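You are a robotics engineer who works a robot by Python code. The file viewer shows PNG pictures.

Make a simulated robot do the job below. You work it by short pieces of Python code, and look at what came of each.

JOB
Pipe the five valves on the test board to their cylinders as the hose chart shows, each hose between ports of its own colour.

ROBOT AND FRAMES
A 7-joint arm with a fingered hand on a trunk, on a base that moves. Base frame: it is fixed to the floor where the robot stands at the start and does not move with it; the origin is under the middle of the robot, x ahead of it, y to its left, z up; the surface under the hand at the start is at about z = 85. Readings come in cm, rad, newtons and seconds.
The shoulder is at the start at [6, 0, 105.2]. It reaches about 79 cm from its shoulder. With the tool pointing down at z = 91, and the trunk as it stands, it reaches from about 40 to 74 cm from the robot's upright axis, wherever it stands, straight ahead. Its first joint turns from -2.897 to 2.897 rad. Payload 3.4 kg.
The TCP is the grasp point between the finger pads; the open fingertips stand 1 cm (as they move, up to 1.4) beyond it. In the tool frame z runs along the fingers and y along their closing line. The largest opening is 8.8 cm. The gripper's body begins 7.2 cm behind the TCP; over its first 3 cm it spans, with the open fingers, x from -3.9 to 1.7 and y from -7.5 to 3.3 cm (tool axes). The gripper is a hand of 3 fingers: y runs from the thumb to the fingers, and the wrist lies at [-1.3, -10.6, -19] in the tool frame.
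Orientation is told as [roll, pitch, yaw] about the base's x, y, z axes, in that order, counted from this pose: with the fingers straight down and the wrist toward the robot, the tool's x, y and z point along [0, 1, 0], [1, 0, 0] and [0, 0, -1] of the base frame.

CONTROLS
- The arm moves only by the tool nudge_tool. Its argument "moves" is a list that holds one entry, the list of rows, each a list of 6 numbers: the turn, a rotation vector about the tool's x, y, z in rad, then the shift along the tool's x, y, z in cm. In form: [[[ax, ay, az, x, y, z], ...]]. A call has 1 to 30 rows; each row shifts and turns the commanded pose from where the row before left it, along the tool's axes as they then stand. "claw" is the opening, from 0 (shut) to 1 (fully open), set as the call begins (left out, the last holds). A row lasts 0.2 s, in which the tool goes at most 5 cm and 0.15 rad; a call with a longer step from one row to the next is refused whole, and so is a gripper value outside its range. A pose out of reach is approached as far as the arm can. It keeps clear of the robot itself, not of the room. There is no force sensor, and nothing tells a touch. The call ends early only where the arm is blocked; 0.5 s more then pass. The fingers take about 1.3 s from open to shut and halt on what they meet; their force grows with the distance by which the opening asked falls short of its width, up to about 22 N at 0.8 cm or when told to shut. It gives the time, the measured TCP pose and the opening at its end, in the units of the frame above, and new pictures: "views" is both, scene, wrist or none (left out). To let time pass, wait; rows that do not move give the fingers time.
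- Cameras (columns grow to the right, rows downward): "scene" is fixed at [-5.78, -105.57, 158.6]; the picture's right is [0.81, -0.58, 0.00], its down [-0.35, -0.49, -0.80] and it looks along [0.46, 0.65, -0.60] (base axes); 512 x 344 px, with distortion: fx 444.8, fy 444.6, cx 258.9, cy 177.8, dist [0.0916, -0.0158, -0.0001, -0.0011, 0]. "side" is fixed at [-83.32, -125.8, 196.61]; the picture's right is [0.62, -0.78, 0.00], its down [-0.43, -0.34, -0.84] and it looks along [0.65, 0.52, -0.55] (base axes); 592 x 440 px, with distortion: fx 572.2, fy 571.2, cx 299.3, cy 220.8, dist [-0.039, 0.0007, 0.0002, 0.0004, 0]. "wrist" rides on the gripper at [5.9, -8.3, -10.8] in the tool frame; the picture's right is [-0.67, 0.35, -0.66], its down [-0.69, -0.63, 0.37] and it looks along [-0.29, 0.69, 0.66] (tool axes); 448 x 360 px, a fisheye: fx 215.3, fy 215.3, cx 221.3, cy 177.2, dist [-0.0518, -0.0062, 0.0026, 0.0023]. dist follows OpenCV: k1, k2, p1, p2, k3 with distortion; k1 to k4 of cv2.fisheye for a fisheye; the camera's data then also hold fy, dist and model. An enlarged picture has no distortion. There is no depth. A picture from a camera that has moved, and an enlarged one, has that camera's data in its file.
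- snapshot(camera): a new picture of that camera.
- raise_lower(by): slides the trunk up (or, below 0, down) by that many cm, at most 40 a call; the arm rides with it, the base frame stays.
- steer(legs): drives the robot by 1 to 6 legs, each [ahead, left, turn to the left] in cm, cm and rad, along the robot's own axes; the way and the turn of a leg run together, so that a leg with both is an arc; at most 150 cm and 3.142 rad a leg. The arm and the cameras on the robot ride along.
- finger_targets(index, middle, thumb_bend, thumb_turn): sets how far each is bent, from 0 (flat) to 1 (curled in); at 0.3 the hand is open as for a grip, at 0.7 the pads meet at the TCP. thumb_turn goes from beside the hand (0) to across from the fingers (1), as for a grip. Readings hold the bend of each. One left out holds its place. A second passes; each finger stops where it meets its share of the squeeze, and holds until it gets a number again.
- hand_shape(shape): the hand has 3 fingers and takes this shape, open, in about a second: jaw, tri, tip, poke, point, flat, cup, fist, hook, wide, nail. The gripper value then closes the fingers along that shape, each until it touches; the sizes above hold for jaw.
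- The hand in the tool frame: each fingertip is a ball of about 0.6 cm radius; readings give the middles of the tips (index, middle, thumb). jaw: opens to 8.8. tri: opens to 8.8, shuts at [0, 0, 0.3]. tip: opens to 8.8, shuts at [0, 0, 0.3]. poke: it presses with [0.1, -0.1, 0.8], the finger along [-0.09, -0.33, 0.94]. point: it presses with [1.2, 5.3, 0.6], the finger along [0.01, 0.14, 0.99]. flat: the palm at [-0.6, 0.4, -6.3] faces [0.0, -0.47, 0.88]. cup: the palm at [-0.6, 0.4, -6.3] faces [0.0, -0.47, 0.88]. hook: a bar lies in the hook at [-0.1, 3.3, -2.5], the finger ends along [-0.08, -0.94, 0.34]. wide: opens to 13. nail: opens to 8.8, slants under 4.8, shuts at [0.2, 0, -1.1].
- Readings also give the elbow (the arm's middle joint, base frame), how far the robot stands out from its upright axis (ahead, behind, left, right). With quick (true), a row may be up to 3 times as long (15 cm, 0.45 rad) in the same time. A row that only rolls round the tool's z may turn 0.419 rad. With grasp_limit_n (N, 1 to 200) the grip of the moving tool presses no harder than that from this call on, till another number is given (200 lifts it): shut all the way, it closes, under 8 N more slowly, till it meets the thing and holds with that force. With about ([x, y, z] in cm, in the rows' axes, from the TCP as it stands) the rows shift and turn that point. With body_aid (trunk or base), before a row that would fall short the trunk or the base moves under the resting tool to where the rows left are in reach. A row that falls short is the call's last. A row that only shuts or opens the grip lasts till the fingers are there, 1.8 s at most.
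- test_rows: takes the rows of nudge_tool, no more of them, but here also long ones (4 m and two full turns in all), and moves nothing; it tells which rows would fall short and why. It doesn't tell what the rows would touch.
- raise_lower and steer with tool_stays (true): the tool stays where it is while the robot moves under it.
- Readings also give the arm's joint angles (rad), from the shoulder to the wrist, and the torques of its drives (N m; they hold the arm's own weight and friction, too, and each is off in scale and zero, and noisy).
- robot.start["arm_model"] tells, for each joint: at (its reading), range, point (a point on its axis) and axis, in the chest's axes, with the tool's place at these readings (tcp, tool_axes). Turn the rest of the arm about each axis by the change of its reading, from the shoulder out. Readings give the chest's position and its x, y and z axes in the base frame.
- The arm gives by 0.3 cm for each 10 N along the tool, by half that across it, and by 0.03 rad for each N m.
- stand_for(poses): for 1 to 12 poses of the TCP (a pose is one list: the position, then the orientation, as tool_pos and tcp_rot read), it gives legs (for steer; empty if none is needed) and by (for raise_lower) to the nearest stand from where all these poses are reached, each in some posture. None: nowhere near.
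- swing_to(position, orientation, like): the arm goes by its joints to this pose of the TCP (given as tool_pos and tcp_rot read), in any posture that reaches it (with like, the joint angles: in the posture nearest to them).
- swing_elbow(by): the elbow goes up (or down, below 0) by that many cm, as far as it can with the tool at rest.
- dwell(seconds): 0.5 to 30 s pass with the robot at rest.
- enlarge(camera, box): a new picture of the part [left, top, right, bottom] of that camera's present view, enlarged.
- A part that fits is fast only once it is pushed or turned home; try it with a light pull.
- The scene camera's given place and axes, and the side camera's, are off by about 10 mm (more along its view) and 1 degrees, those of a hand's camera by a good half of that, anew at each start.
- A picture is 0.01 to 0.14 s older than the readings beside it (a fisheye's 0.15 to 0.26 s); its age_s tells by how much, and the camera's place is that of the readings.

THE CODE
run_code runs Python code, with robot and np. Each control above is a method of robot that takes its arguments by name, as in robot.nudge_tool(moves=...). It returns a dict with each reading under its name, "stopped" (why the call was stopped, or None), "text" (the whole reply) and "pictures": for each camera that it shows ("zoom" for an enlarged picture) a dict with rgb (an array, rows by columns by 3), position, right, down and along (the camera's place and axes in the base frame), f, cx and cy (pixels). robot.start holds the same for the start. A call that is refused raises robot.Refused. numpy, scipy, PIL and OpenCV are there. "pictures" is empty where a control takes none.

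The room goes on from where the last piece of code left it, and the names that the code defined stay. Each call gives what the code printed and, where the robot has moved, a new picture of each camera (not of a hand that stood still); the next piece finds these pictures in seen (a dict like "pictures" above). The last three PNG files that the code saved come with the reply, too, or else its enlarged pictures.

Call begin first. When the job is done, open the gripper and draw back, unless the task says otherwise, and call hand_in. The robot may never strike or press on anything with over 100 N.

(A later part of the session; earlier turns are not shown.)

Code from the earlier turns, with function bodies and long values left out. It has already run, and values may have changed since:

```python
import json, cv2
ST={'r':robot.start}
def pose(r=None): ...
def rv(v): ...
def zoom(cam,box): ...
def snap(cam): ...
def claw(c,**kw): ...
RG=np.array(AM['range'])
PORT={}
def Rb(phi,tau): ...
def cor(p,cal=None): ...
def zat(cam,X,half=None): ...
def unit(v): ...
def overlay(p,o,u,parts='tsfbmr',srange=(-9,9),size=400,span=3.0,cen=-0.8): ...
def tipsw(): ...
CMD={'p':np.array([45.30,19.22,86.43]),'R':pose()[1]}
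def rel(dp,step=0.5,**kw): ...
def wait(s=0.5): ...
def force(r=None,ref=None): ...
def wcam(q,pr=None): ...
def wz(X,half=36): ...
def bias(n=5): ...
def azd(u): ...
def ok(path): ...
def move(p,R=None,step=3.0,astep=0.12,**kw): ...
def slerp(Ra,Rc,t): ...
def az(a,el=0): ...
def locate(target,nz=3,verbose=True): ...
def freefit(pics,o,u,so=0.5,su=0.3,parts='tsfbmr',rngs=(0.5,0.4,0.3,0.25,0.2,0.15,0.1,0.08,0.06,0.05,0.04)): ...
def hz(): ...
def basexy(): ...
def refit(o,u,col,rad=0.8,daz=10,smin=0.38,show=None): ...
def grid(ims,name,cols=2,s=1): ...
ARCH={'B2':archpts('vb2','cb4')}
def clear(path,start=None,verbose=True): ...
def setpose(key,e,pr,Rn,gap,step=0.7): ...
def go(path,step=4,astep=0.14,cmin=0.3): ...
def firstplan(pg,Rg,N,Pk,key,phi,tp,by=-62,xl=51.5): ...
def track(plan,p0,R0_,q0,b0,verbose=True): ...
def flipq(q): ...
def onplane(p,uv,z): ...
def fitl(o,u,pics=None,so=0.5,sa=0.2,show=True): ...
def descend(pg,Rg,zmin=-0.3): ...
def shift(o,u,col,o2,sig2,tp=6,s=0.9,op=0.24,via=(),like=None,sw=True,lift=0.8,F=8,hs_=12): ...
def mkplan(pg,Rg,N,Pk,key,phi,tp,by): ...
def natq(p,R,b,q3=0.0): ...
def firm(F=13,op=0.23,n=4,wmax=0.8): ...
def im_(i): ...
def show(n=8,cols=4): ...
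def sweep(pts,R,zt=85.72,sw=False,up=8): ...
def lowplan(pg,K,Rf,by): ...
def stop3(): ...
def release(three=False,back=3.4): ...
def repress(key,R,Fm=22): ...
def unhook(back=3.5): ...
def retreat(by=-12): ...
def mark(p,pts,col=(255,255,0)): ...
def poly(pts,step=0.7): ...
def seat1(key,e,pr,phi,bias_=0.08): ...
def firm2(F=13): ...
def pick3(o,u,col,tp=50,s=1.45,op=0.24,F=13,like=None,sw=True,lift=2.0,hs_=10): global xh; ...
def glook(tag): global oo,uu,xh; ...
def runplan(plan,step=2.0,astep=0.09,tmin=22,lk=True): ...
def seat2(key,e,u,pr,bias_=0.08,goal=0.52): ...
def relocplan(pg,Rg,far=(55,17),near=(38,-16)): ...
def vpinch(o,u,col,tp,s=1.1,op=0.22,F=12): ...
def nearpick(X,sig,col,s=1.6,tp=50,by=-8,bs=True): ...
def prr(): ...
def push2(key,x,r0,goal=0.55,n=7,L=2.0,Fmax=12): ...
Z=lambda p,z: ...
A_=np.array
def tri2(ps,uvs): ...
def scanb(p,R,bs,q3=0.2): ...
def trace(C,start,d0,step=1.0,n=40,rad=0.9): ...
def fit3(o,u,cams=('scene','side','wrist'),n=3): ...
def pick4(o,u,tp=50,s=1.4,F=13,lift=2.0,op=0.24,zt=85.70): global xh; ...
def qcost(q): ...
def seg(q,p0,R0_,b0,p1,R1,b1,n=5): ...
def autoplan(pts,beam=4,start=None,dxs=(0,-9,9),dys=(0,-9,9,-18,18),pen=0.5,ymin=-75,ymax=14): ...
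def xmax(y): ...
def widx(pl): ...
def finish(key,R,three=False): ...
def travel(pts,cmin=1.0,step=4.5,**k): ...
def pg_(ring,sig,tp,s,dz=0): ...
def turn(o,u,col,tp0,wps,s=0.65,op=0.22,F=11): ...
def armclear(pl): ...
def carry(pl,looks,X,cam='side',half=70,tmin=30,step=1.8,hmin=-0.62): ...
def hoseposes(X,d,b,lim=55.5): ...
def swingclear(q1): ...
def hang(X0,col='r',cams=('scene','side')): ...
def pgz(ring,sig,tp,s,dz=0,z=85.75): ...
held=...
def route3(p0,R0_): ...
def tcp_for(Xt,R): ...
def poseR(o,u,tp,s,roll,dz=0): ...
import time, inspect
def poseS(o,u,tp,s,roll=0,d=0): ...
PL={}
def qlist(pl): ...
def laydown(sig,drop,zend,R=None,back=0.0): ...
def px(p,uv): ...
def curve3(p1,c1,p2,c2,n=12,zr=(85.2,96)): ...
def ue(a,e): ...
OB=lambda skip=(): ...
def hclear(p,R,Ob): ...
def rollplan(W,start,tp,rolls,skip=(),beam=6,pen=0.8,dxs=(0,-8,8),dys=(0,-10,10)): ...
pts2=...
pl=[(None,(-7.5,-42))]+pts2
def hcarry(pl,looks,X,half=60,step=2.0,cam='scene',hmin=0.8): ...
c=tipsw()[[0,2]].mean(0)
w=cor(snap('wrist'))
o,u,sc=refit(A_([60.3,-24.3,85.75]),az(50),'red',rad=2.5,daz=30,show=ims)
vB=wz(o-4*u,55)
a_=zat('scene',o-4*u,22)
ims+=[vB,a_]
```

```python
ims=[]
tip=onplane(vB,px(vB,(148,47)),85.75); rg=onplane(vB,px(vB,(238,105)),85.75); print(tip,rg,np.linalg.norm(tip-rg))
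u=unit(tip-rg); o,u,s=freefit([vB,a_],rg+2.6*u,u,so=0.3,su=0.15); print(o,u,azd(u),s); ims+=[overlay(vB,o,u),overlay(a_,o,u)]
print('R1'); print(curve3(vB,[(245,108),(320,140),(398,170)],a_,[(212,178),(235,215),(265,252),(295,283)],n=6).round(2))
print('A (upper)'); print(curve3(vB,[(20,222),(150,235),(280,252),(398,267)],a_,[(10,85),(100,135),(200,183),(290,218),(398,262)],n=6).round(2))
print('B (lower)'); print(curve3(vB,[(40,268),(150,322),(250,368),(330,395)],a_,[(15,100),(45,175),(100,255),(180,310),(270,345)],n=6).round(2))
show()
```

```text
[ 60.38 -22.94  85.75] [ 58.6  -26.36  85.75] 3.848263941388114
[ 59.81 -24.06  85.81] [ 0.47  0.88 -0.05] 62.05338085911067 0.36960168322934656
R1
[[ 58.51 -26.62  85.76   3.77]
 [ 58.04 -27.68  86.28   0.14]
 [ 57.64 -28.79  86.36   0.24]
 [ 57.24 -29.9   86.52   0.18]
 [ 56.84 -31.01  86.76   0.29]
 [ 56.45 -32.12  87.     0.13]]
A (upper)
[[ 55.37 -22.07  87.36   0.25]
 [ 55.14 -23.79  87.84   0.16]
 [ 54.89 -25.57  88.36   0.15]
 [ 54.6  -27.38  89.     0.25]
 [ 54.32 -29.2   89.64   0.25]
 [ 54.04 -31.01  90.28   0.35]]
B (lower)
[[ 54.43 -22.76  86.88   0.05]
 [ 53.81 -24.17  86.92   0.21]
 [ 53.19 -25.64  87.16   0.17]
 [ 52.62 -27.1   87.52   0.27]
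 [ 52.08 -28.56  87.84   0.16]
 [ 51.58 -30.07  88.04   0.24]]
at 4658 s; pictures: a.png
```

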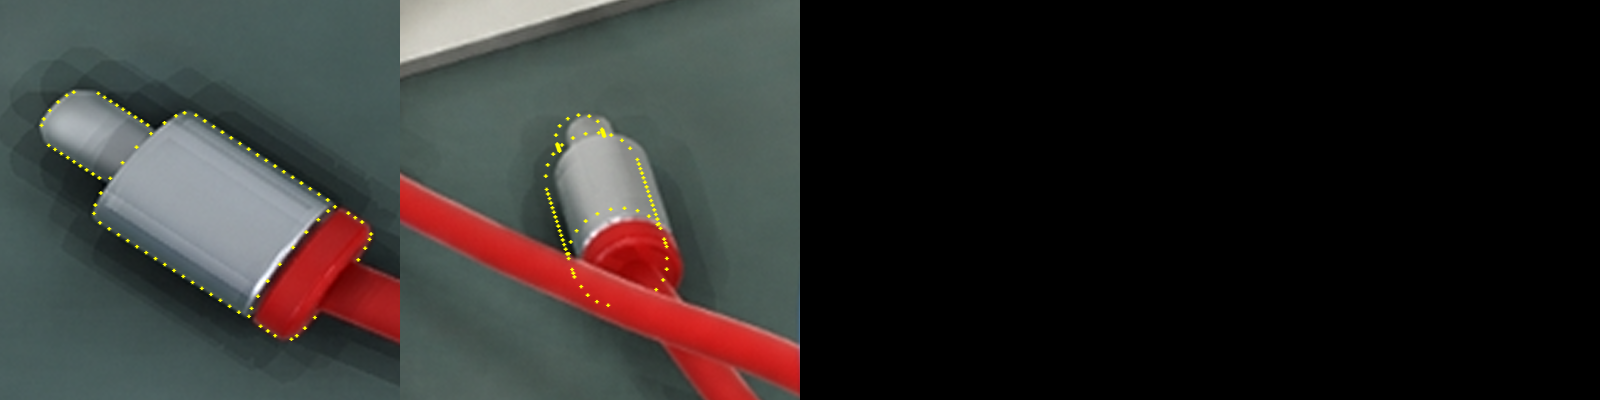

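```python
ims=[]
rg=o-2.6*u; Xh=np.r_[rg[:2]-1.2*az(67)[:2],85.97]; pg,Rg=poseS(Xh,ue(66,-8),30,0,-6); print(Xh)
ARCH['R5']=poly([[49,-54.3,94.5],[50,-42,92],[51.6,-30,87.8],[54.4,-22.8,86.6]]); ARCH['R2']=poly([[49.6,-49.7,94.5],[52.5,-40,93],[54,-31,90],[55.4,-22,87.2],[54,-14,85.8]]); ARCH.pop('R1',None)
clear([(pg+[0,0,5],Rg),(pg,Rg)]); claw(0.14)
if ok([(pg+[0,0,5],Rg),(pg,Rg)]):
    move(pg+[0,0,5],Rg,step=2); move(pg+[0,0,1.6],Rg,step=1); wait()
    o,u,sc=refit(o,u,'red',rad=0.5,daz=8,show=ims); rg=o-2.6*u; Xh=np.r_[rg[:2]-1.2*az(67)[:2],85.97]; print(Xh)
    ims.append(mark(wcam(hz()),[Xh,rg])); ims.append(snap('wrist')['rgb']); print(ST['r']['fingertips'])
show()
```

```text
[ 58.13 -27.46  85.97]
clear [(0, 2.4, 'tips', 'R2'), (1, -0.7, 'thb', 'R2')]
  refit [ 59.48 -24.46] az 62.7 sc 0.44
[ 57.82 -27.87  85.97]
[[0.08, 1.16, 0.4], [-0.73, -0.23, -3.97], [0.04, -1.34, 0.35]]
at 4661 s; pictures: scene, wrist, side, a.png
```

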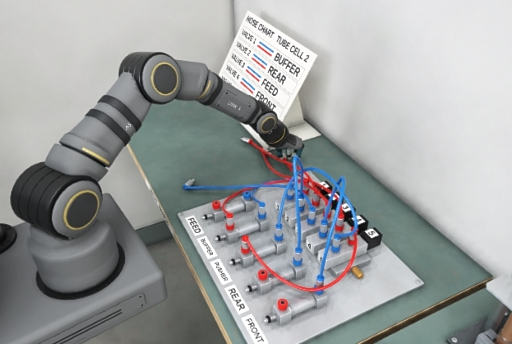

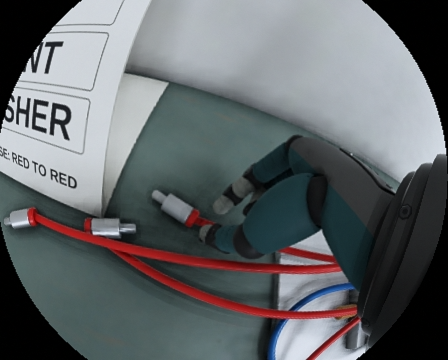

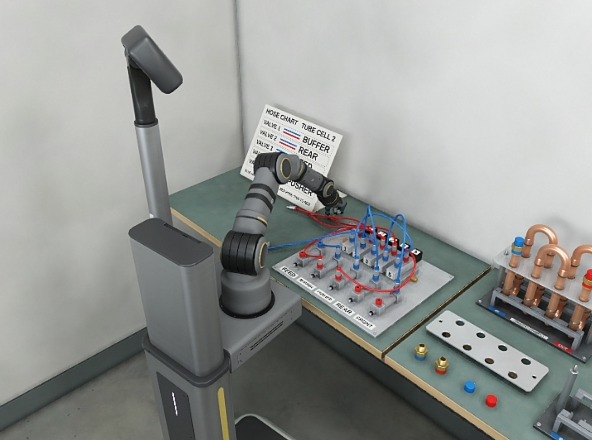

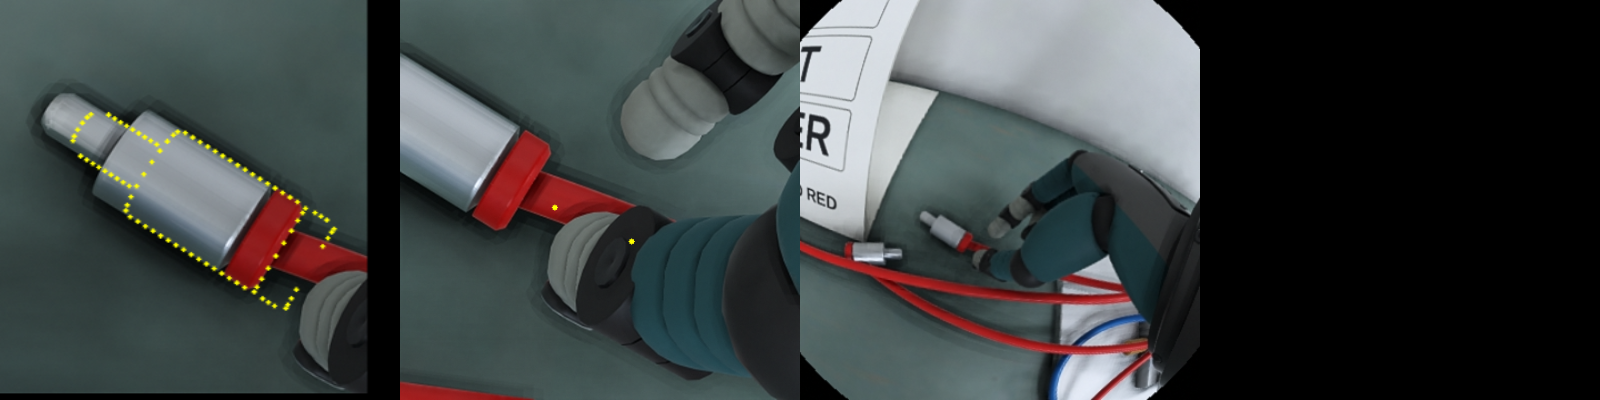

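```python
ims=[]
r0=move(pg+[0,0,0.8],Rg,step=0.4); b_=bias(3)
for z in (0.4,0.2,0.05):
    r=move(pg+[0,0,z]-b_,Rg,step=0.2); f=force(r,r0); print(z,f.round(1),tipsw()[[0,2],2])
wait(); ims.append(hz()['rgb']); claw(0.0,grasp_limit_n=11); wait(); ims.append(hz()['rgb']); print(held(),ST['r']['fingertips']); ims.append(snap('wrist')['rgb']); show()
```

```text
0.4 [ 1.6 -0.3 -1.8] [86.   86.29]
0.2 [ 0.1 -0.6 -0.2] [85.87 86.16]
0.05 [ 0.  -0.2  0. ] [85.73 86.02]
1.38 [[0.05, 0.59, 0.31], [-0.72, -0.36, -4.59], [-0.01, -0.79, 0.4]]
at 4666 s; pictures: scene, wrist, side, a.png
```

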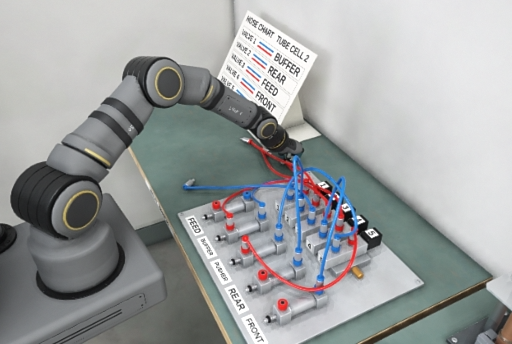

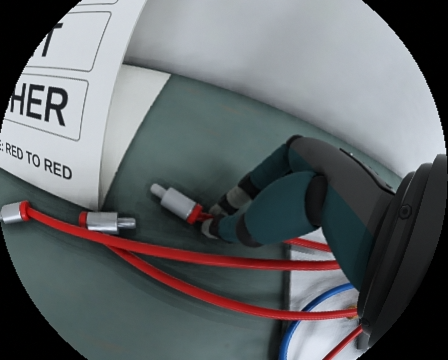

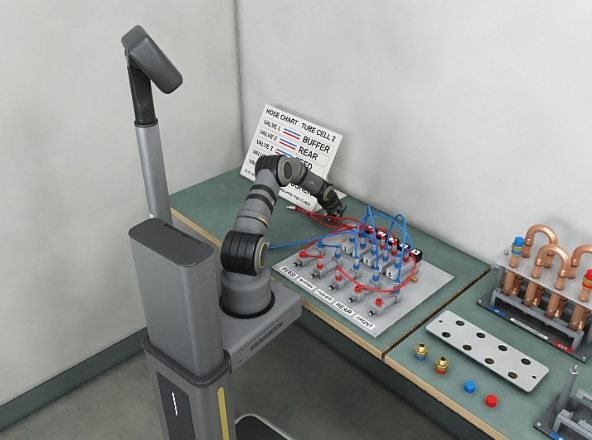

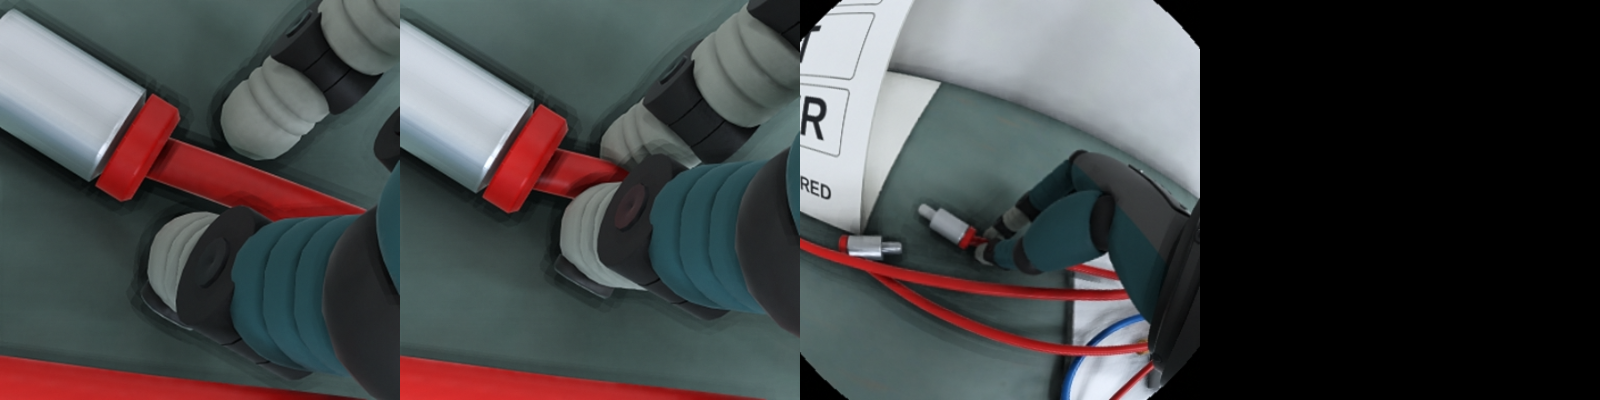

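```python
ims=[]
rel([0.8,-0.6,3],step=0.8)
WR=[([60,-30,96],ue(66,2),None),([60,-33,106],ue(62,18),None),([60,-39,116],ue(54,34),None),([63,-47,119.5],ue(32,44),None),([65,-58,120.5],ue(0,50),None),([61.5,-70,119.5],ue(-40,44),None),([52,-77.5,117.5],ue(-80,32),None),([41,-79,113.5],ue(-118,10),None),([32,-76,107],ue(-155,-25),None),([27.8,-69,100],ue(-190,-60),[-15,0,15]),([27.2,-67,96],ue(-190,-70),[0])]
plR=rollplan(WR,(CMD['p'],CMD['R'],A_(ST['r']['joint angles']),basexy()),30,list(range(-90,91,15)),skip=('R1','R5','R2'),dxs=(0,-10,8),dys=(0,-12,10),pen=0.6)
if plR: qlist(plR); armclear(plR)
```

```text
cost 17.6 [(-30, 8.5), (-30, 9.3), (-30, 9.3), (-45, 6.7), (-60, 5.0), (-90, 6.2), (-60, 10.3), (-75, 6.5), (-75, 4.2), (-15, 4.6), (0, 6.0)]
[ -7. -42.] [ 60. -30.  96.] [-0.12  1.07 -0.16  0.82  0.56  0.95  0.51] 0.0 0.5
[ -7. -42.] [ 60. -33. 106.] [ 0.07  0.83 -0.02  1.03  0.76  0.92  0.36] 0.0 0.0
[ -7. -42.] [ 60. -39. 116.] [0.29 0.66 0.08 1.15 1.01 0.93 0.26] 0.0 0.0
[ -7. -42.] [ 63. -47. 119.] [0.42 0.77 0.08 0.98 1.16 0.96 0.44] 0.0 0.0
[ -7. -42.] [ 65. -58. 120.] [0.54 0.79 0.11 1.03 1.38 0.75 0.46] 0.0 0.0
[ -7. -42.] [ 61. -70. 119.] [0.74 0.77 0.17 1.19 1.68 0.67 0.5 ] 0.0 0.0
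[ -7. -42.] [ 52. -77. 117.] [ 0.42  0.46 -0.    1.44  2.07 -0.58  0.43] 0.0 5.2
[ -7. -42.] [ 41. -79. 113.] [ 0.42  0.32 -0.07  1.66  2.27 -0.72  0.96] 0.0 0.0
[-17. -54.] [ 41. -79. 113.] [ 0.17  0.55  0.03  1.33  2.25 -1.05  1.13] 0.0 0.0
[-17. -54.] [ 32. -76. 107.] [ 0.21  0.34  0.01  1.67  2.56 -0.9   1.82] 0.0 0.1
[-27. -54.] [ 32. -76. 107.] [ 0.18  0.75  0.04  1.04  2.6  -1.12  1.74] 0.0 0.2
[-27. -54.] [ 28. -69. 100.] [ 1.34  0.82  1.18  1.73  2.84 -0.57  1.47] 0.003 3.7
[-27. -54.] [ 27. -67.  96.] [ 1.48  1.15  1.29  1.81  2.79 -0.53  1.09] 0.0 3.6
forearm clear (9.6, 5)
at 4668 s; pictures: scene, wrist, side
```

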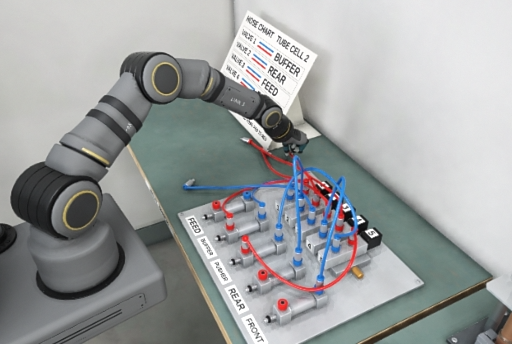

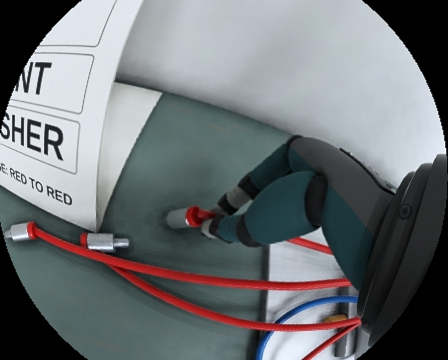

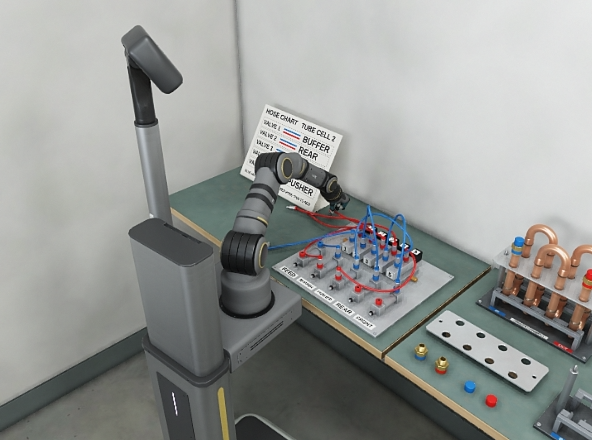

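```python
ims=[]
hcarry(plR[:6],(1,3,5),[52,-56,102],half=55,step=2.0,hmin=1.05); show()
```

```text
1 held 1.38 [0.07, 0.841, -0.012, 1.012, 0.756, 0.923, 0.368]
3 held 1.44 [0.424, 0.785, 0.106, 0.963, 1.141, 0.956, 0.449]
5 held 1.44 [0.733, 0.771, 0.162, 1.182, 1.677, 0.667, 0.513]
at 4680 s; pictures: scene, wrist, side, a.png
```

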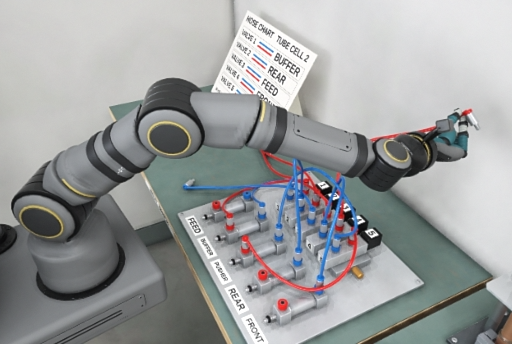

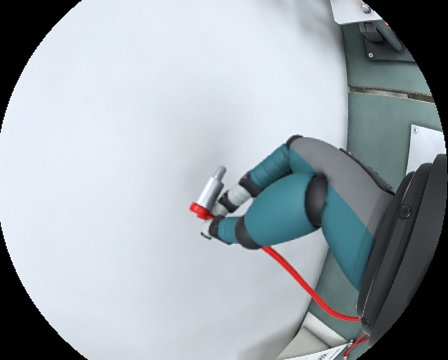

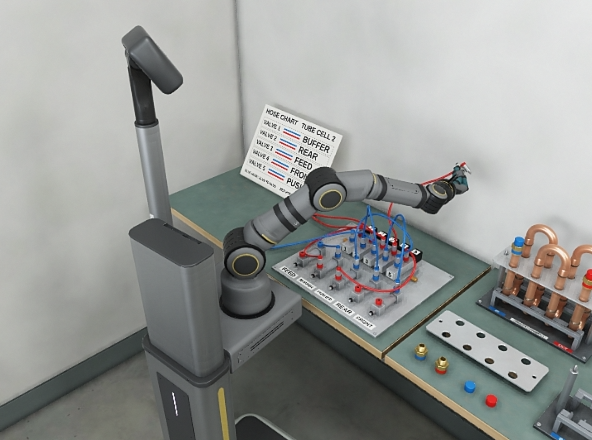

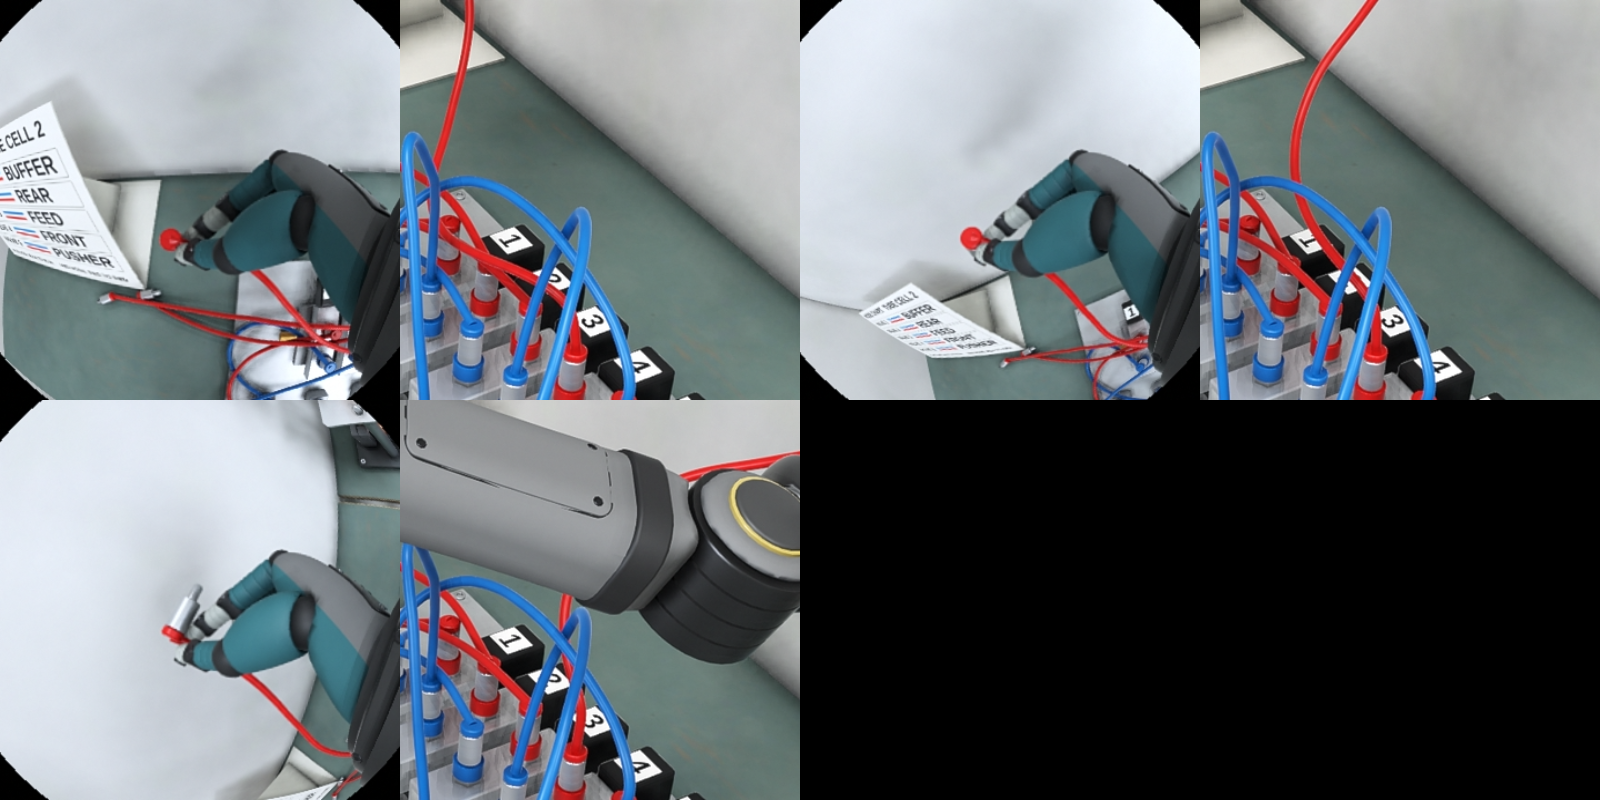

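```python
ims=[]
for k in (6,7):
    if not hcarry([plR[k]],(0,),[50,-62,102],half=50,step=1.6,hmin=1.05): break
    ims.append(zat('side',A_([50,-62,102.]),45))
show(cols=3)
```

```text
0 held 1.49 [0.475, 0.473, 0.077, 1.428, 2.037, -0.614, 0.436]
0 held 1.49 [0.489, 0.328, 0.019, 1.651, 2.236, -0.74, 0.976]
at 4686 s; pictures: scene, wrist, side, a.png
```

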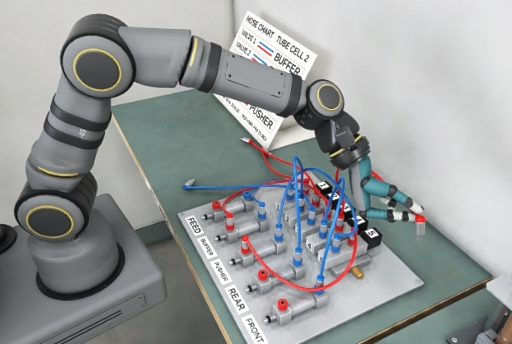

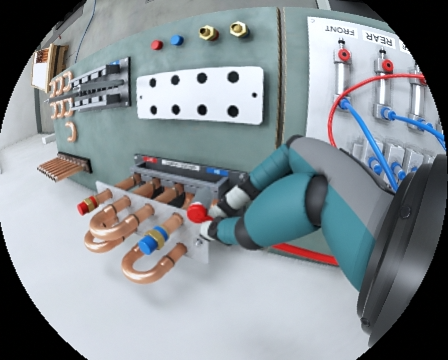

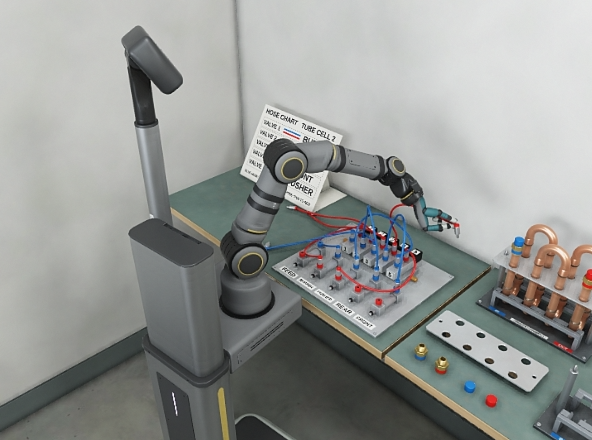

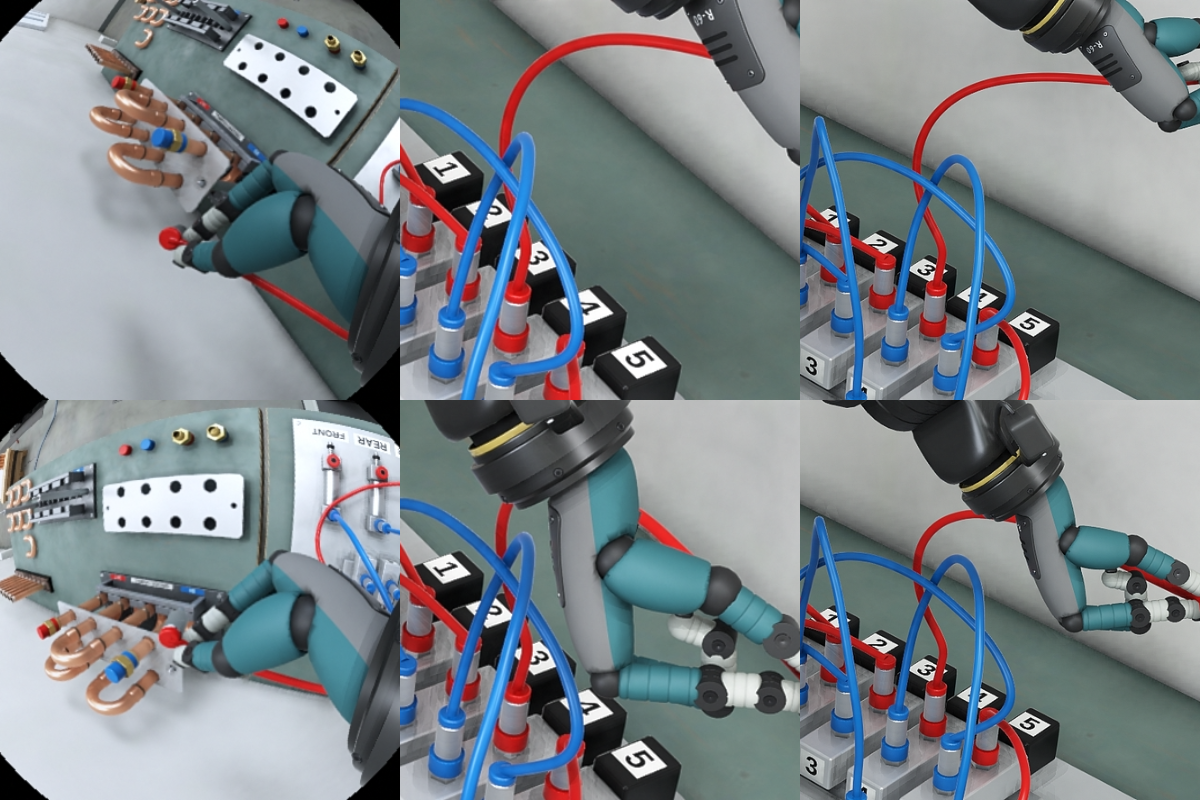

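```python
a_=ims[4]; b_=ims[5]
c1=curve3(a_,[(118,288),(126,245),(112,205),(104,165),(103,125),(108,108)],b_,[(135,285),(139,248),(122,205),(118,165),(124,135),(150,117),(185,113),(215,120)],n=10,zr=(90,118)); print(c1.round(1))
c2=curve3(a_,[(0,105),(60,125),(110,180),(150,250),(177,320),(165,360),(110,370)],b_,[(0,160),(50,155),(110,175),(160,215),(200,265),(210,298),(185,330),(155,338)],n=12,zr=(90,112)); print(c2.round(1))
w=cor(snap('wrist')); print(w['position']); 
for z in (110,112,114): print(onplane(w,[280,250],z).round(1),onplane(w,[332,262],z).round(1))
```

```text
[[ 48.8 -58.5  94.    0.7]
 [ 48.9 -58.4  95.3   0.2]
 [ 49.1 -58.3  96.6   0.1]
 [ 48.7 -58.1  98.    0.2]
 [ 48.4 -57.7  99.2   0.2]
 [ 48.5 -57.1 100.1   0.3]
 [ 48.2 -57.  101.4   0.2]
 [ 48.  -56.8 102.8   0.2]
 [ 47.9 -56.7 104.    0.1]
 [ 47.9 -56.8 105.4   0.2]]
[[ 43.6 -53.6 105.5   0. ]
 [ 45.4 -54.2 104.4   0.1]
 [ 46.8 -55.2 103.5   0. ]
 [ 45.7 -58.  104.    0.1]
 [ 46.  -59.4 103.2   0.1]
 [ 45.1 -61.7 103.2   0.1]
 [ 45.2 -62.9 102.    0.1]
 [ 44.6 -64.6 101.4   0.2]
 [ 44.8 -65.5  99.8   0.2]
 [ 44.2 -66.1  98.4   0. ]
 [ 42.5 -66.3  98.3   0.1]
 [ 35.  -70.5 105.7   0.1]]
[ 33.31 -72.23 124.3 ]
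[ 45.8 -75.1 110. ] [ 46.7 -70.2 110. ]
[ 44.1 -74.7 112. ] [ 44.8 -70.5 112. ]
[ 42.3 -74.3 114. ] [ 42.9 -70.8 114. ]
at 4686 s; pictures: none, as the robot has not moved
```

```python
ims=[]
WR2=[([37,-80,108],ue(-130,-10),None),([31,-77,102],ue(-160,-35),None),([27.5,-70.5,98.5],ue(-185,-58),None),([27.1,-67,96.2],ue(-195,-68),[-20,0,20])]
plR2=rollplan(WR2,(CMD['p'],CMD['R'],A_(ST['r']['joint angles']),basexy()),30,list(range(-90,46,15)),skip=('R1','R5','R2'),dxs=(0,-10,-20),dys=(0,-12,-20,10),pen=0.5,beam=8)
if plR2: qlist(plR2); armclear(plR2); print([ (azd(s_[1][:,2]).round(0),np.degrees(np.arcsin(-s_[1][2,2])).round(0),s_[1][2,1].round(2)) for s_ in plR2 if s_[0] is not None])
```

```text
cost 7.1 [(-75, 5.7), (-75, 2.6), (-45, 3.2), (20, 6.1)]
[ -9. -54.] [ 41. -79. 113.] [ 0.27  0.24  0.11  1.77  2.17 -0.95  1.24] 0.0 0.0
[ -9. -54.] [ 37. -80. 108.] [ 0.38  0.18  0.08  1.9   2.43 -0.76  1.35] 0.0 0.0
[ -9. -54.] [ 31. -77. 102.] [ 0.36  0.08  0.03  2.18  2.45 -0.54  2.05] 0.0 0.1
[-29. -66.] [ 31. -77. 102.] [ 0.07  0.73  0.17  1.24  2.43 -1.    2.23] 0.0 0.0
[-29. -66.] [ 28. -70.  99.] [ 0.17  0.42  0.22  1.82  2.56 -0.37  2.52] 0.0 0.7
[-36. -75.] [ 28. -70.  99.] [-0.07  0.71  0.2   1.36  2.51 -0.6   2.66] 0.0 0.4
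[-36. -75.] [ 27. -67.  96.] [ 0.87  1.32  1.3   1.48  2.69 -0.53  1.28] 0.0 2.9
forearm clear (11.5, 2)
[(np.float64(-68.0), np.float64(18.0), np.float64(-0.95)), (np.float64(-89.0), np.float64(28.0), np.float64(-0.79)), (np.float64(-72.0), np.float64(48.0), np.float64(-0.37)), (np.float64(13.0), np.float64(50.0), np.float64(0.13))]
at 4686 s; pictures: none, as the robot has not moved
```

```python
Rc=CMD['R'].copy(); m_=A_([0.05,-0.05,0.3]); seg_=A_([np.cos(np.radians(30)),0,np.sin(np.radians(30))])
for phi in (-15,-30):
    Re=Rb(phi,50); W=[([37,-80,108.5],0.25),([32,-78.5,103.5],0.52),([28,-73,100],0.8),([27,-67.5,97.5],1.0),([27,-67,94.2],1.0)]
    pts=[(A_(X)-slerp(Rc,Re,t)@m_,slerp(Rc,Re,t)) for X,t in W]; print([(int(azd(R_@seg_)),int(np.degrees(np.arcsin((R_@seg_)[2])))) for _,R_ in pts])
    clear(pts); pl=autoplan(pts,pen=0.5,dxs=(0,-10,-20),dys=(0,-12,-20,10)); 
    if pl: qlist(pl); armclear(pl); PL[phi]=pl
```

```text
[(-122, -13), (-131, -37), (-153, -60), (164, -69), (164, -69)]
clear [(0, 6.5, 'body', 'B4'), (1, 7.1, 'idx', 'B4'), (2, 6.7, 'idx', 'B4'), (3, 6.4, 'tips', 'B4'), (4, 5.4, 'tips', 'R3')]
plan cost 20.4 q [ 1.13  1.21  1.14  1.44  2.82 -0.5   1.15] [(-16.9, -61.9), 1, (-26.9, -73.9), 3, (-36.0, -63.9), 5, (-36.0, -53.9), 7, 8]
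[-17. -62.] [ 41. -79. 113.] [ 0.09  0.53  0.16  1.36  2.18 -1.2   1.28] 0.0 0.0
[-17. -62.] [ 37. -80. 109.] [ 0.31  0.35  0.23  1.62  2.53 -0.91  1.28] 0.0 0.0
[-27. -74.] [ 37. -80. 109.] [ 0.    0.8   0.27  0.95  2.44 -1.25  1.4 ] 0.0 0.0
[-27. -74.] [ 32. -78. 104.] [ 0.29  0.5   0.41  1.53  2.75 -0.77  1.51] 0.0 1.7
[-36. -64.] [ 32. -78. 104.] [ 0.32  0.97  0.4   0.75  2.76 -1.05  1.21] 0.0 2.0
[-36. -64.] [ 28. -73. 100.] [ 0.79  0.84  0.86  1.39  2.84 -0.61  1.34] 0.0 3.5
[-36. -54.] [ 28. -73. 100.] [ 0.91  0.99  0.91  1.15  2.84 -0.79  1.13] 0.0 3.5
[-36. -54.] [ 27. -67.  98.] [ 1.14  1.15  1.17  1.42  2.84 -0.56  1.18] 0.0 3.7
[-36. -54.] [ 27. -67.  94.] [ 1.13  1.21  1.14  1.44  2.82 -0.5   1.15] 0.0 3.6
forearm clear (12.2, 0)
[(-125, -13), (-136, -39), (-162, -62), (150, -69), (150, -69)]
clear [(0, 6.3, 'body', 'B4'), (1, 6.4, 'knk', 'B4'), (2, 5.8, 'idx', 'B4'), (3, 6.4, 'tips', 'B4'), (4, 5.3, 'tips', 'R3')]
plan cost 21.0 q [ 1.16  1.17  1.06  1.39  2.82 -0.39  1.29] [(-16.9, -53.9), 1, (-26.9, -65.9), 3, (-36.0, -55.9), 5, (-36.0, -45.9), 7, 8]
[-17. -54.] [ 41. -79. 113.] [ 0.22  0.55  0.11  1.32  2.21 -1.07  1.14] 0.0 0.0
[-17. -54.] [ 37. -80. 109.] [ 0.44  0.42  0.18  1.54  2.54 -0.83  1.18] 0.0 0.0
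[-27. -66.] [ 37. -80. 109.] [ 0.12  0.78  0.21  0.99  2.46 -1.15  1.35] 0.0 0.0
[-27. -66.] [ 32. -78. 104.] [ 0.37  0.5   0.33  1.53  2.75 -0.7   1.51] 0.0 1.7
[-36. -56.] [ 32. -78. 104.] [ 0.38  1.07  0.35  0.57  2.77 -1.06  1.2 ] 0.0 2.7
[-36. -56.] [ 28. -73. 100.] [ 0.83  0.83  0.76  1.35  2.84 -0.55  1.43] 0.0 3.4
[-36. -46.] [ 28. -73. 100.] [ 0.92  1.03  0.82  1.02  2.84 -0.75  1.2 ] 0.0 3.5
[-36. -46.] [ 27. -67.  98.] [ 1.18  1.11  1.09  1.38  2.84 -0.46  1.32] 0.0 3.8
[-36. -46.] [ 27. -67.  94.] [ 1.16  1.17  1.06  1.39  2.82 -0.4   1.29] 0.0 3.8
forearm clear (12.2, 0)
at 4686 s; pictures: none, as the robot has not moved
```

```python
for phi,ro in ((-15,0),(-15,-20),(-40,0),(-40,-20),(10,0)):
    Re=Rb(phi,50)@rv(np.radians([0,0,ro])); print('phi',phi,'roll',ro)
    scanb(A_([27,-67,95.]),Re,[(-22,-74),(-32,-74),(-32,-60),(-22,-50)],0.3)
```

```text
phi -15 roll 0
(-22, -74) [[0.28, 0.3, 0.3, 2.33, -1.05, -0.48, -0.43], [0.28, 0.3, 0.3, 2.33, 2.1, 0.48, 2.71]]
(-32, -74) [[0.25, 0.57, 0.3, 1.89, -1.41, -0.36, -0.07]]
(-32, -60) [[0.59, 0.64, 0.31, 1.76, 1.25, 0.58, -2.98], [0.58, 0.64, 0.3, 1.77, -1.86, -0.58, 0.13]]
(-22, -50) [[0.94, 0.53, 0.3, 1.95, -1.98, -0.8, -0.03]]
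phi -15 roll -20
(-22, -74) [[0.27, 0.3, 0.3, 2.21, -1.77, -0.4, 0.01]]
(-32, -74) [[0.23, 0.6, 0.3, 1.74, 0.9, 0.42, -2.67], [0.23, 0.6, 0.3, 1.74, -2.24, -0.42, 0.47]]
(-32, -60) [[0.54, 0.67, 0.3, 1.63, 0.79, 0.66, -2.81], [0.54, 0.67, 0.3, 1.63, -2.35, -0.66, 0.33]]
(-22, -50) [[0.88, 0.53, 0.3, 1.85, -2.32, -0.82, 0.03]]
phi -40 roll 0
(-22, -74) [[0.06, 0.27, 0.3, 2.37, 0.23, -0.41, -1.19]]
(-32, -74) [[0.09, 0.53, 0.3, 1.95, 0.36, -0.25, -1.42], [0.09, 0.53, 0.3, 1.95, -2.78, 0.25, 1.72]]
(-32, -60) [[0.45, 0.54, 0.3, 1.94, -0.87, -0.25, -0.45], [0.45, 0.54, 0.3, 1.94, 2.27, 0.25, 2.7]]
(-22, -50) [[0.84, 0.39, 0.3, 2.19, -1.32, -0.5, -0.26], [0.84, 0.39, 0.3, 2.19, 1.82, 0.5, 2.88]]
phi -40 roll -20
(-22, -74) [[0.1, 0.26, 0.3, 2.27, -0.31, -0.1, -0.97], [0.1, 0.26, 0.3, 2.27, 2.83, 0.1, 2.17]]
(-32, -74) [[0.11, 0.55, 0.3, 1.82, -0.02, 0.07, -1.34], [0.12, 0.55, 0.32, 1.82, 2.84, -0.07, 2.07]]
(-32, -60) [[0.45, 0.57, 0.3, 1.8, 0.92, 0.27, -2.53], [0.45, 0.57, 0.3, 1.8, -2.23, -0.27, 0.61]]
(-22, -50) [[0.81, 0.4, 0.3, 2.06, -1.97, -0.47, 0.11]]
phi 10 roll 0
(-22, -74) [[0.42, 0.42, 0.3, 2.13, -1.81, -0.74, -0.13]]
(-32, -74) [[0.34, 0.71, 0.3, 1.65, 1.08, 0.74, -2.96], [0.34, 0.71, 0.3, 1.65, -2.06, -0.74, 0.18]]
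(-32, -60) [[0.61, 0.83, 0.3, 1.43, 0.86, 0.99, -2.94], [0.61, 0.83, 0.3, 1.43, -2.28, -0.99, 0.2]]
(-22, -50) [[0.94, 0.73, 0.3, 1.62, -2.36, -1.15, 0.0]]
at 4686 s; pictures: none, as the robot has not moved
```

```python
Rm=Rb(-42,25)
W=[([38,-79.5,109],slerp(Rc,Rm,0.33)),([35,-78.5,106],slerp(Rc,Rm,0.66)),([32,-77,103],Rm),([28.5,-73,100],Rb(-25,35)),([27,-67.5,97.5],Rb(-15,46)),([27,-67,94.2],Rb(-15,46))]
pts=[(A_(X)-R_@m_,R_) for X,R_ in W]; print([(int(azd(R_@seg_)),int(np.degrees(np.arcsin((R_@seg_)[2])))) for _,R_ in pts]); clear(pts)
for bs in ([(-9.5,-58),(-13,-72),(-24,-73)],[(-9.5,-66),(-16,-74),(-26,-70)]):
    pl=[(None,bs[0]),pts[0],pts[1],(None,bs[1]),pts[2],pts[3],(None,bs[2]),pts[4],pts[5]]; qlist(pl); armclear(pl)
```

```text
[(-122, -22), (-122, -55), (-42, -85), (155, -85), (165, -74), (165, -74)]
clear [(0, 6.1, 'knk', 'B4'), (1, 5.6, 'knk', 'B4'), (2, 5.3, 'idx', 'B4'), (3, 5.4, 'idx', 'B4'), (4, 6.3, 'tips', 'B4'), (5, 5.4, 'tips', 'R3')]
[-10. -58.] [ 41. -79. 113.] [ 0.2   0.25  0.14  1.76  2.17 -1.04  1.31] 0.0 0.0
[-10. -58.] [ 38. -79. 109.] [ 0.36  0.04  0.1   2.06  2.51 -0.51  1.4 ] 0.0 0.2
[-10. -58.] [ 35. -78. 106.] [-0.08 -0.07 -0.47  2.24  2.84 -0.22  1.09] 0.19 6.2
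[-13. -72.] [ 35. -78. 106.] [ 1.03 -0.21  1.02  2.36  2.63 -0.06  2.05] 0.0 11.6
[-13. -72.] [ 32. -77. 103.] [ 1.05 -0.29  0.99  2.55  2.82  0.39  2.15] 0.1 10.9
[-13. -72.] [ 28. -73. 100.] [ 0.95 -0.32  0.88  2.55  2.8   0.7   2.31] 0.476 10.2
[-24. -73.] [ 28. -73. 100.] [ 0.91 -0.15  0.73  2.55  2.34  0.72  2.48] 0.344 6.3
[-24. -73.] [ 27. -67.  98.] [0.95 0.41 0.97 2.29 2.15 0.3  2.47] 0.0 2.1
[-24. -73.] [ 27. -67.  94.] [0.76 0.48 0.78 2.29 2.35 0.37 2.24] 0.0 1.9
forearm clear (12.2, 0)
[-10. -66.] [ 41. -79. 113.] [ 0.06  0.26  0.22  1.75  2.18 -1.2   1.44] 0.0 0.0
[-10. -66.] [ 38. -79. 109.] [ 0.19 -0.    0.17  2.11  2.39 -0.64  1.7 ] 0.0 0.2
[-10. -66.] [ 35. -78. 106.] [ 0.16 -0.22 -0.05  2.47  2.67 -0.04  1.76] 0.0 10.7
[-16. -74.] [ 35. -78. 106.] [ 1.55 -0.19  1.59  2.24  2.46 -0.1   2.28] 0.0 9.5
[-16. -74.] [ 32. -77. 103.] [ 1.54 -0.66  1.56  2.55  2.84  0.75  2.68] 0.128 15.8
[-16. -74.] [ 28. -73. 100.] [ 1.52 -0.61  1.52  2.55  2.78  0.78  2.69] 0.174 13.9
[-26. -70.] [ 28. -73. 100.] [ 1.73 -0.41  1.6   2.55  2.38  0.88  2.72] 0.104 9.3
[-26. -70.] [ 27. -67.  98.] [ 2.49 -0.44  2.31  2.2   1.95  0.83  2.98] 0.052 9.8
[-26. -70.] [ 27. -67.  94.] [ 2.55 -0.54  2.4   2.2   2.08  0.87  2.92] 0.02 9.8
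forearm clear (12.2, 0)
at 4686 s; pictures: none, as the robot has not moved
```

```python
import itertools
def simpl(pl,n=4):
    q=np.array(ST['r']['joint angles']); b=basexy(); p,R=CMD['p'],CMD['R']; mm=9
    for s_ in pl:
        b1,p1,R1=(np.array(s_[1],float),p,R) if s_[0] is None else (b,np.array(s_[0],float),s_[1])
        q,e,c=seg(q,p,R,b,p1,R1,b1,n); b,p,R=b1,p1,R1
        if e>0.005: return None
        mm=min(mm,np.minimum(q-RG[:,0],RG[:,1]-q).min())
    return mm,np.minimum(q-RG[:,0],RG[:,1]-q).min(),q
res=[]; t0=time.time()
for (pm,tm),pe,b1,b2 in itertools.product([(-45,25),(-55,35),(-30,35)],(-15,-32),[(-18,-74),(-24,-74),(-20,-62)],[(-24,-74),(-30,-68),(-28,-58)]):
    Rm=Rb(pm,tm); Re=Rb(pe,46)
    W=[([38,-79.5,109],slerp(Rc,Rm,0.33)),([35,-78.5,106],slerp(Rc,Rm,0.66)),([32,-77,103],Rm),([28.5,-73,100],slerp(Rm,Re,0.5)),([27,-67.5,97.5],Re),([27,-67,94.2],Re)]
    pts=[(A_(X)-R_@m_,R_) for X,R_ in W]; pl=[(None,b1)]+pts[:3]+[(None,b2)]+pts[3:]; r_=simpl(pl)
    if r_: res.append((round(r_[0],2),round(r_[1],2),(pm,tm,pe,b1,b2),r_[2].round(2).tolist(),pl))
res.sort(key=lambda a:-(a[0]+a[1])); print(time.time()-t0)
for r_ in res[:8]: print(r_[:4])
```

```text
5.823221206665039
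(np.float64(0.05), np.float64(0.56), (-30, 35, -15, (-24, -74), (-28, -58)), [1.45, 1.22, 1.3, 1.96, 2.31, -0.28, 1.56])
(np.float64(0.13), np.float64(0.35), (-45, 25, -32, (-20, -62), (-28, -58)), [0.57, 0.48, 0.27, 2.1, 2.09, 0.46, 2.65])
(np.float64(0.05), np.float64(0.31), (-30, 35, -15, (-24, -74), (-30, -68)), [1.07, 0.9, 1.08, 2.01, 2.55, 0.03, 1.68])
(np.float64(0.05), np.float64(0.31), (-30, 35, -32, (-24, -74), (-28, -58)), [1.17, 0.72, 0.95, 2.1, 2.55, 0.19, 1.89])
(np.float64(0.05), np.float64(0.15), (-30, 35, -15, (-24, -74), (-24, -74)), [0.94, 0.62, 1.01, 2.29, 2.71, 0.28, 1.78])
(np.float64(0.02), np.float64(0.02), (-30, 35, -32, (-24, -74), (-30, -68)), [0.52, 0.54, 0.54, 2.09, 2.84, 0.33, 2.01])
at 4686 s; pictures: none, as the robot has not moved
```

```python
ims=[]; pl=res[1][4]; clear(pl); armclear(pl)
hcarry(pl[:7],(2,3,5,6),[38,-68,100],half=62,step=1.6,hmin=1.05); show()
```

```text
clear [(1, 6.0, 'knk', 'B4'), (2, 5.5, 'knk', 'B4'), (3, 5.2, 'idx', 'B4'), (5, 5.0, 'idx', 'B4'), (6, 6.0, 'idx', 'B4'), (7, 5.3, 'tips', 'R3')]
forearm clear (12.2, 0)
base [-20.0, -61.97, -0.013] None
2 held 1.44 [0.471, 0.199, 0.241, 2.012, 2.623, -0.089, 1.773]
3 held 1.44 [0.471, 0.197, 0.106, 2.354, 2.705, 0.663, 2.075]
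base [-27.76, -57.95, -0.013] None
5 held 1.44 [0.604, 0.384, 0.232, 2.079, 2.241, 0.476, 2.487]
6 held 1.44 [0.646, 0.393, 0.342, 2.086, 1.861, 0.421, 2.89]
at 4706 s; pictures: scene, wrist, side, a.png
```

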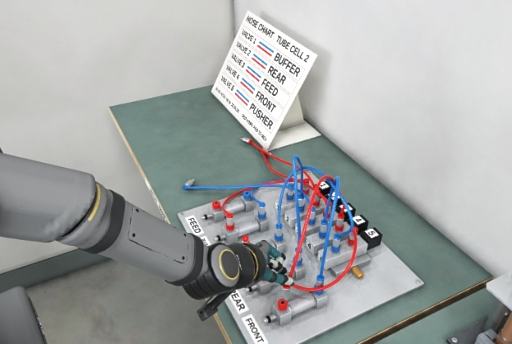

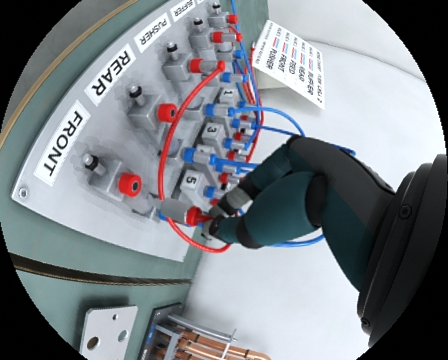

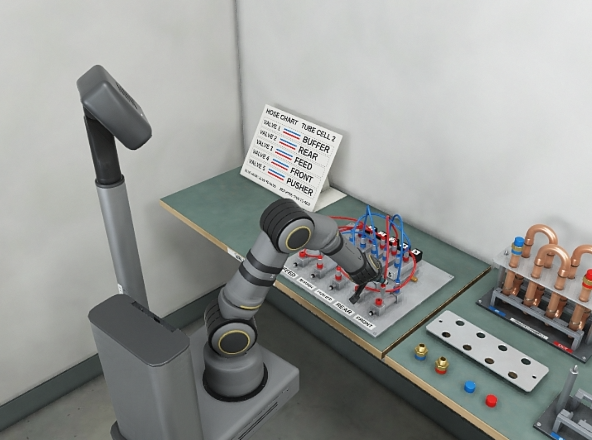

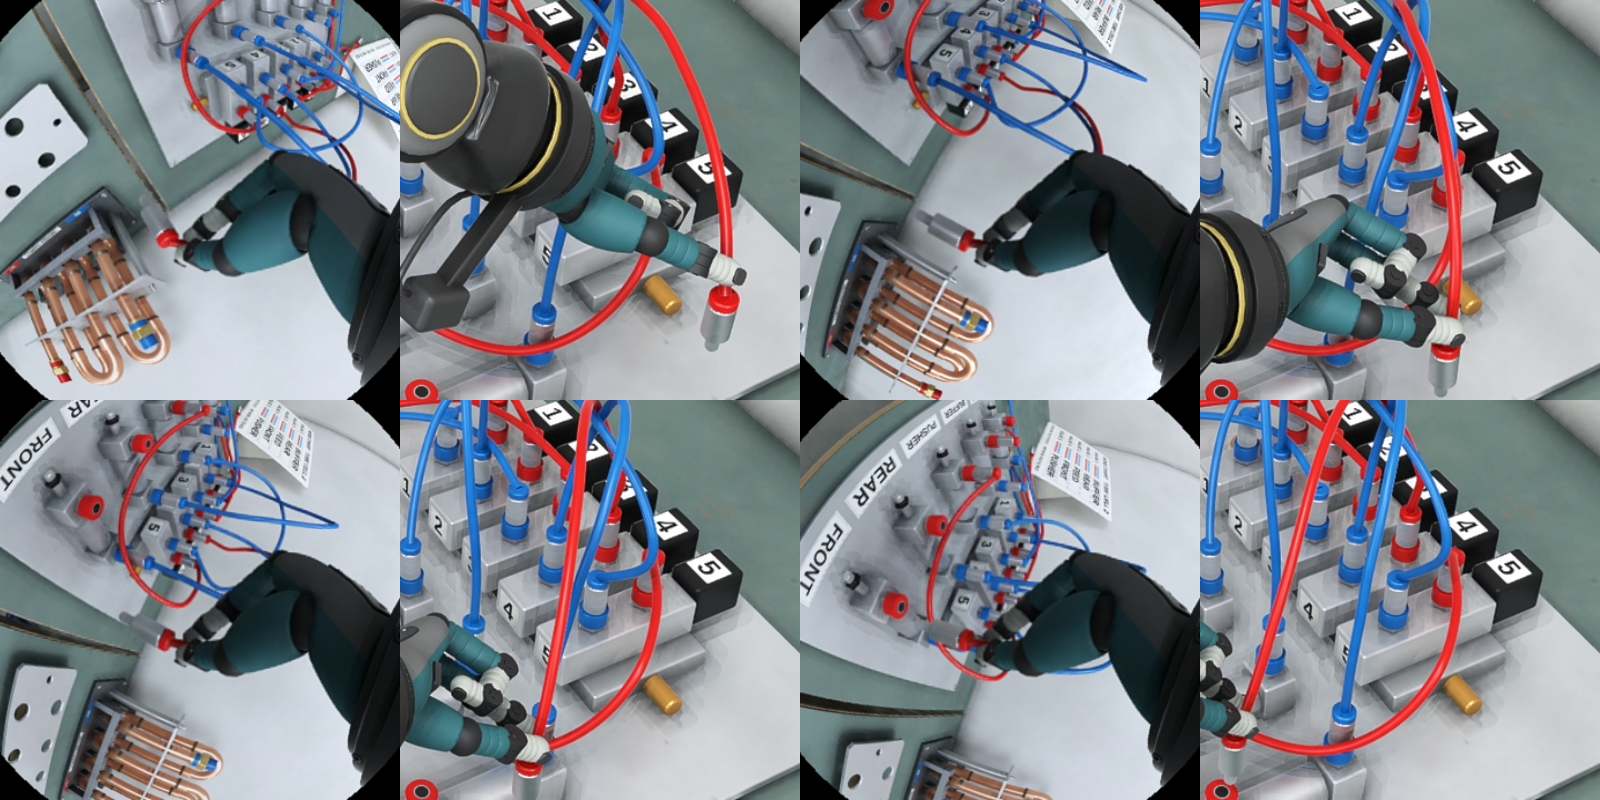

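```python
ims=[]
ims+=[zat('scene',A_([43,-60,104.]),42),zat('side',A_([43,-60,104.]),34)]
pr=locate('cr5',verbose=False); p,R,n=pr; q_=wcam(zoom('wrist',[120,155,220,255]),(p,R))
c=p+R@m_; print('pinch',c,'n',n, 'dev',p-pose()[0])
best=None
for d in ([0,0,0],[-0.4,0.2,0],[0,0,0.4]):
    r_=freefit([q_],c+A_([-0.4,0.2,-3.8])+d,A_([0,0,-1.]),so=0.6,su=0.1)
    if best is None or r_[2]>best[2]: best=r_
o,u,s=best; print(o,u,s,'tip-port',o+1.2*u-PORT['cr5']); ims.append(overlay(q_,o,u)); ims.append(zat('scene',PORT['cr5']+[0,0,2.5],22))
grid([cv2.resize(im_(i),(600,600),interpolation=cv2.INTER_CUBIC) for i in ims],'a.png',2)
```

```text
pinch [ 27.01 -67.5   97.58] n 4 dev [ 0.17  0.1  -0.02]
[ 26.38 -67.73  93.85] [ 0.01 -0.01 -1.  ] 0.5436876450589835 tip-port [-0.18 -0.86  2.2 ]
at 4709 s; pictures: a.png
```

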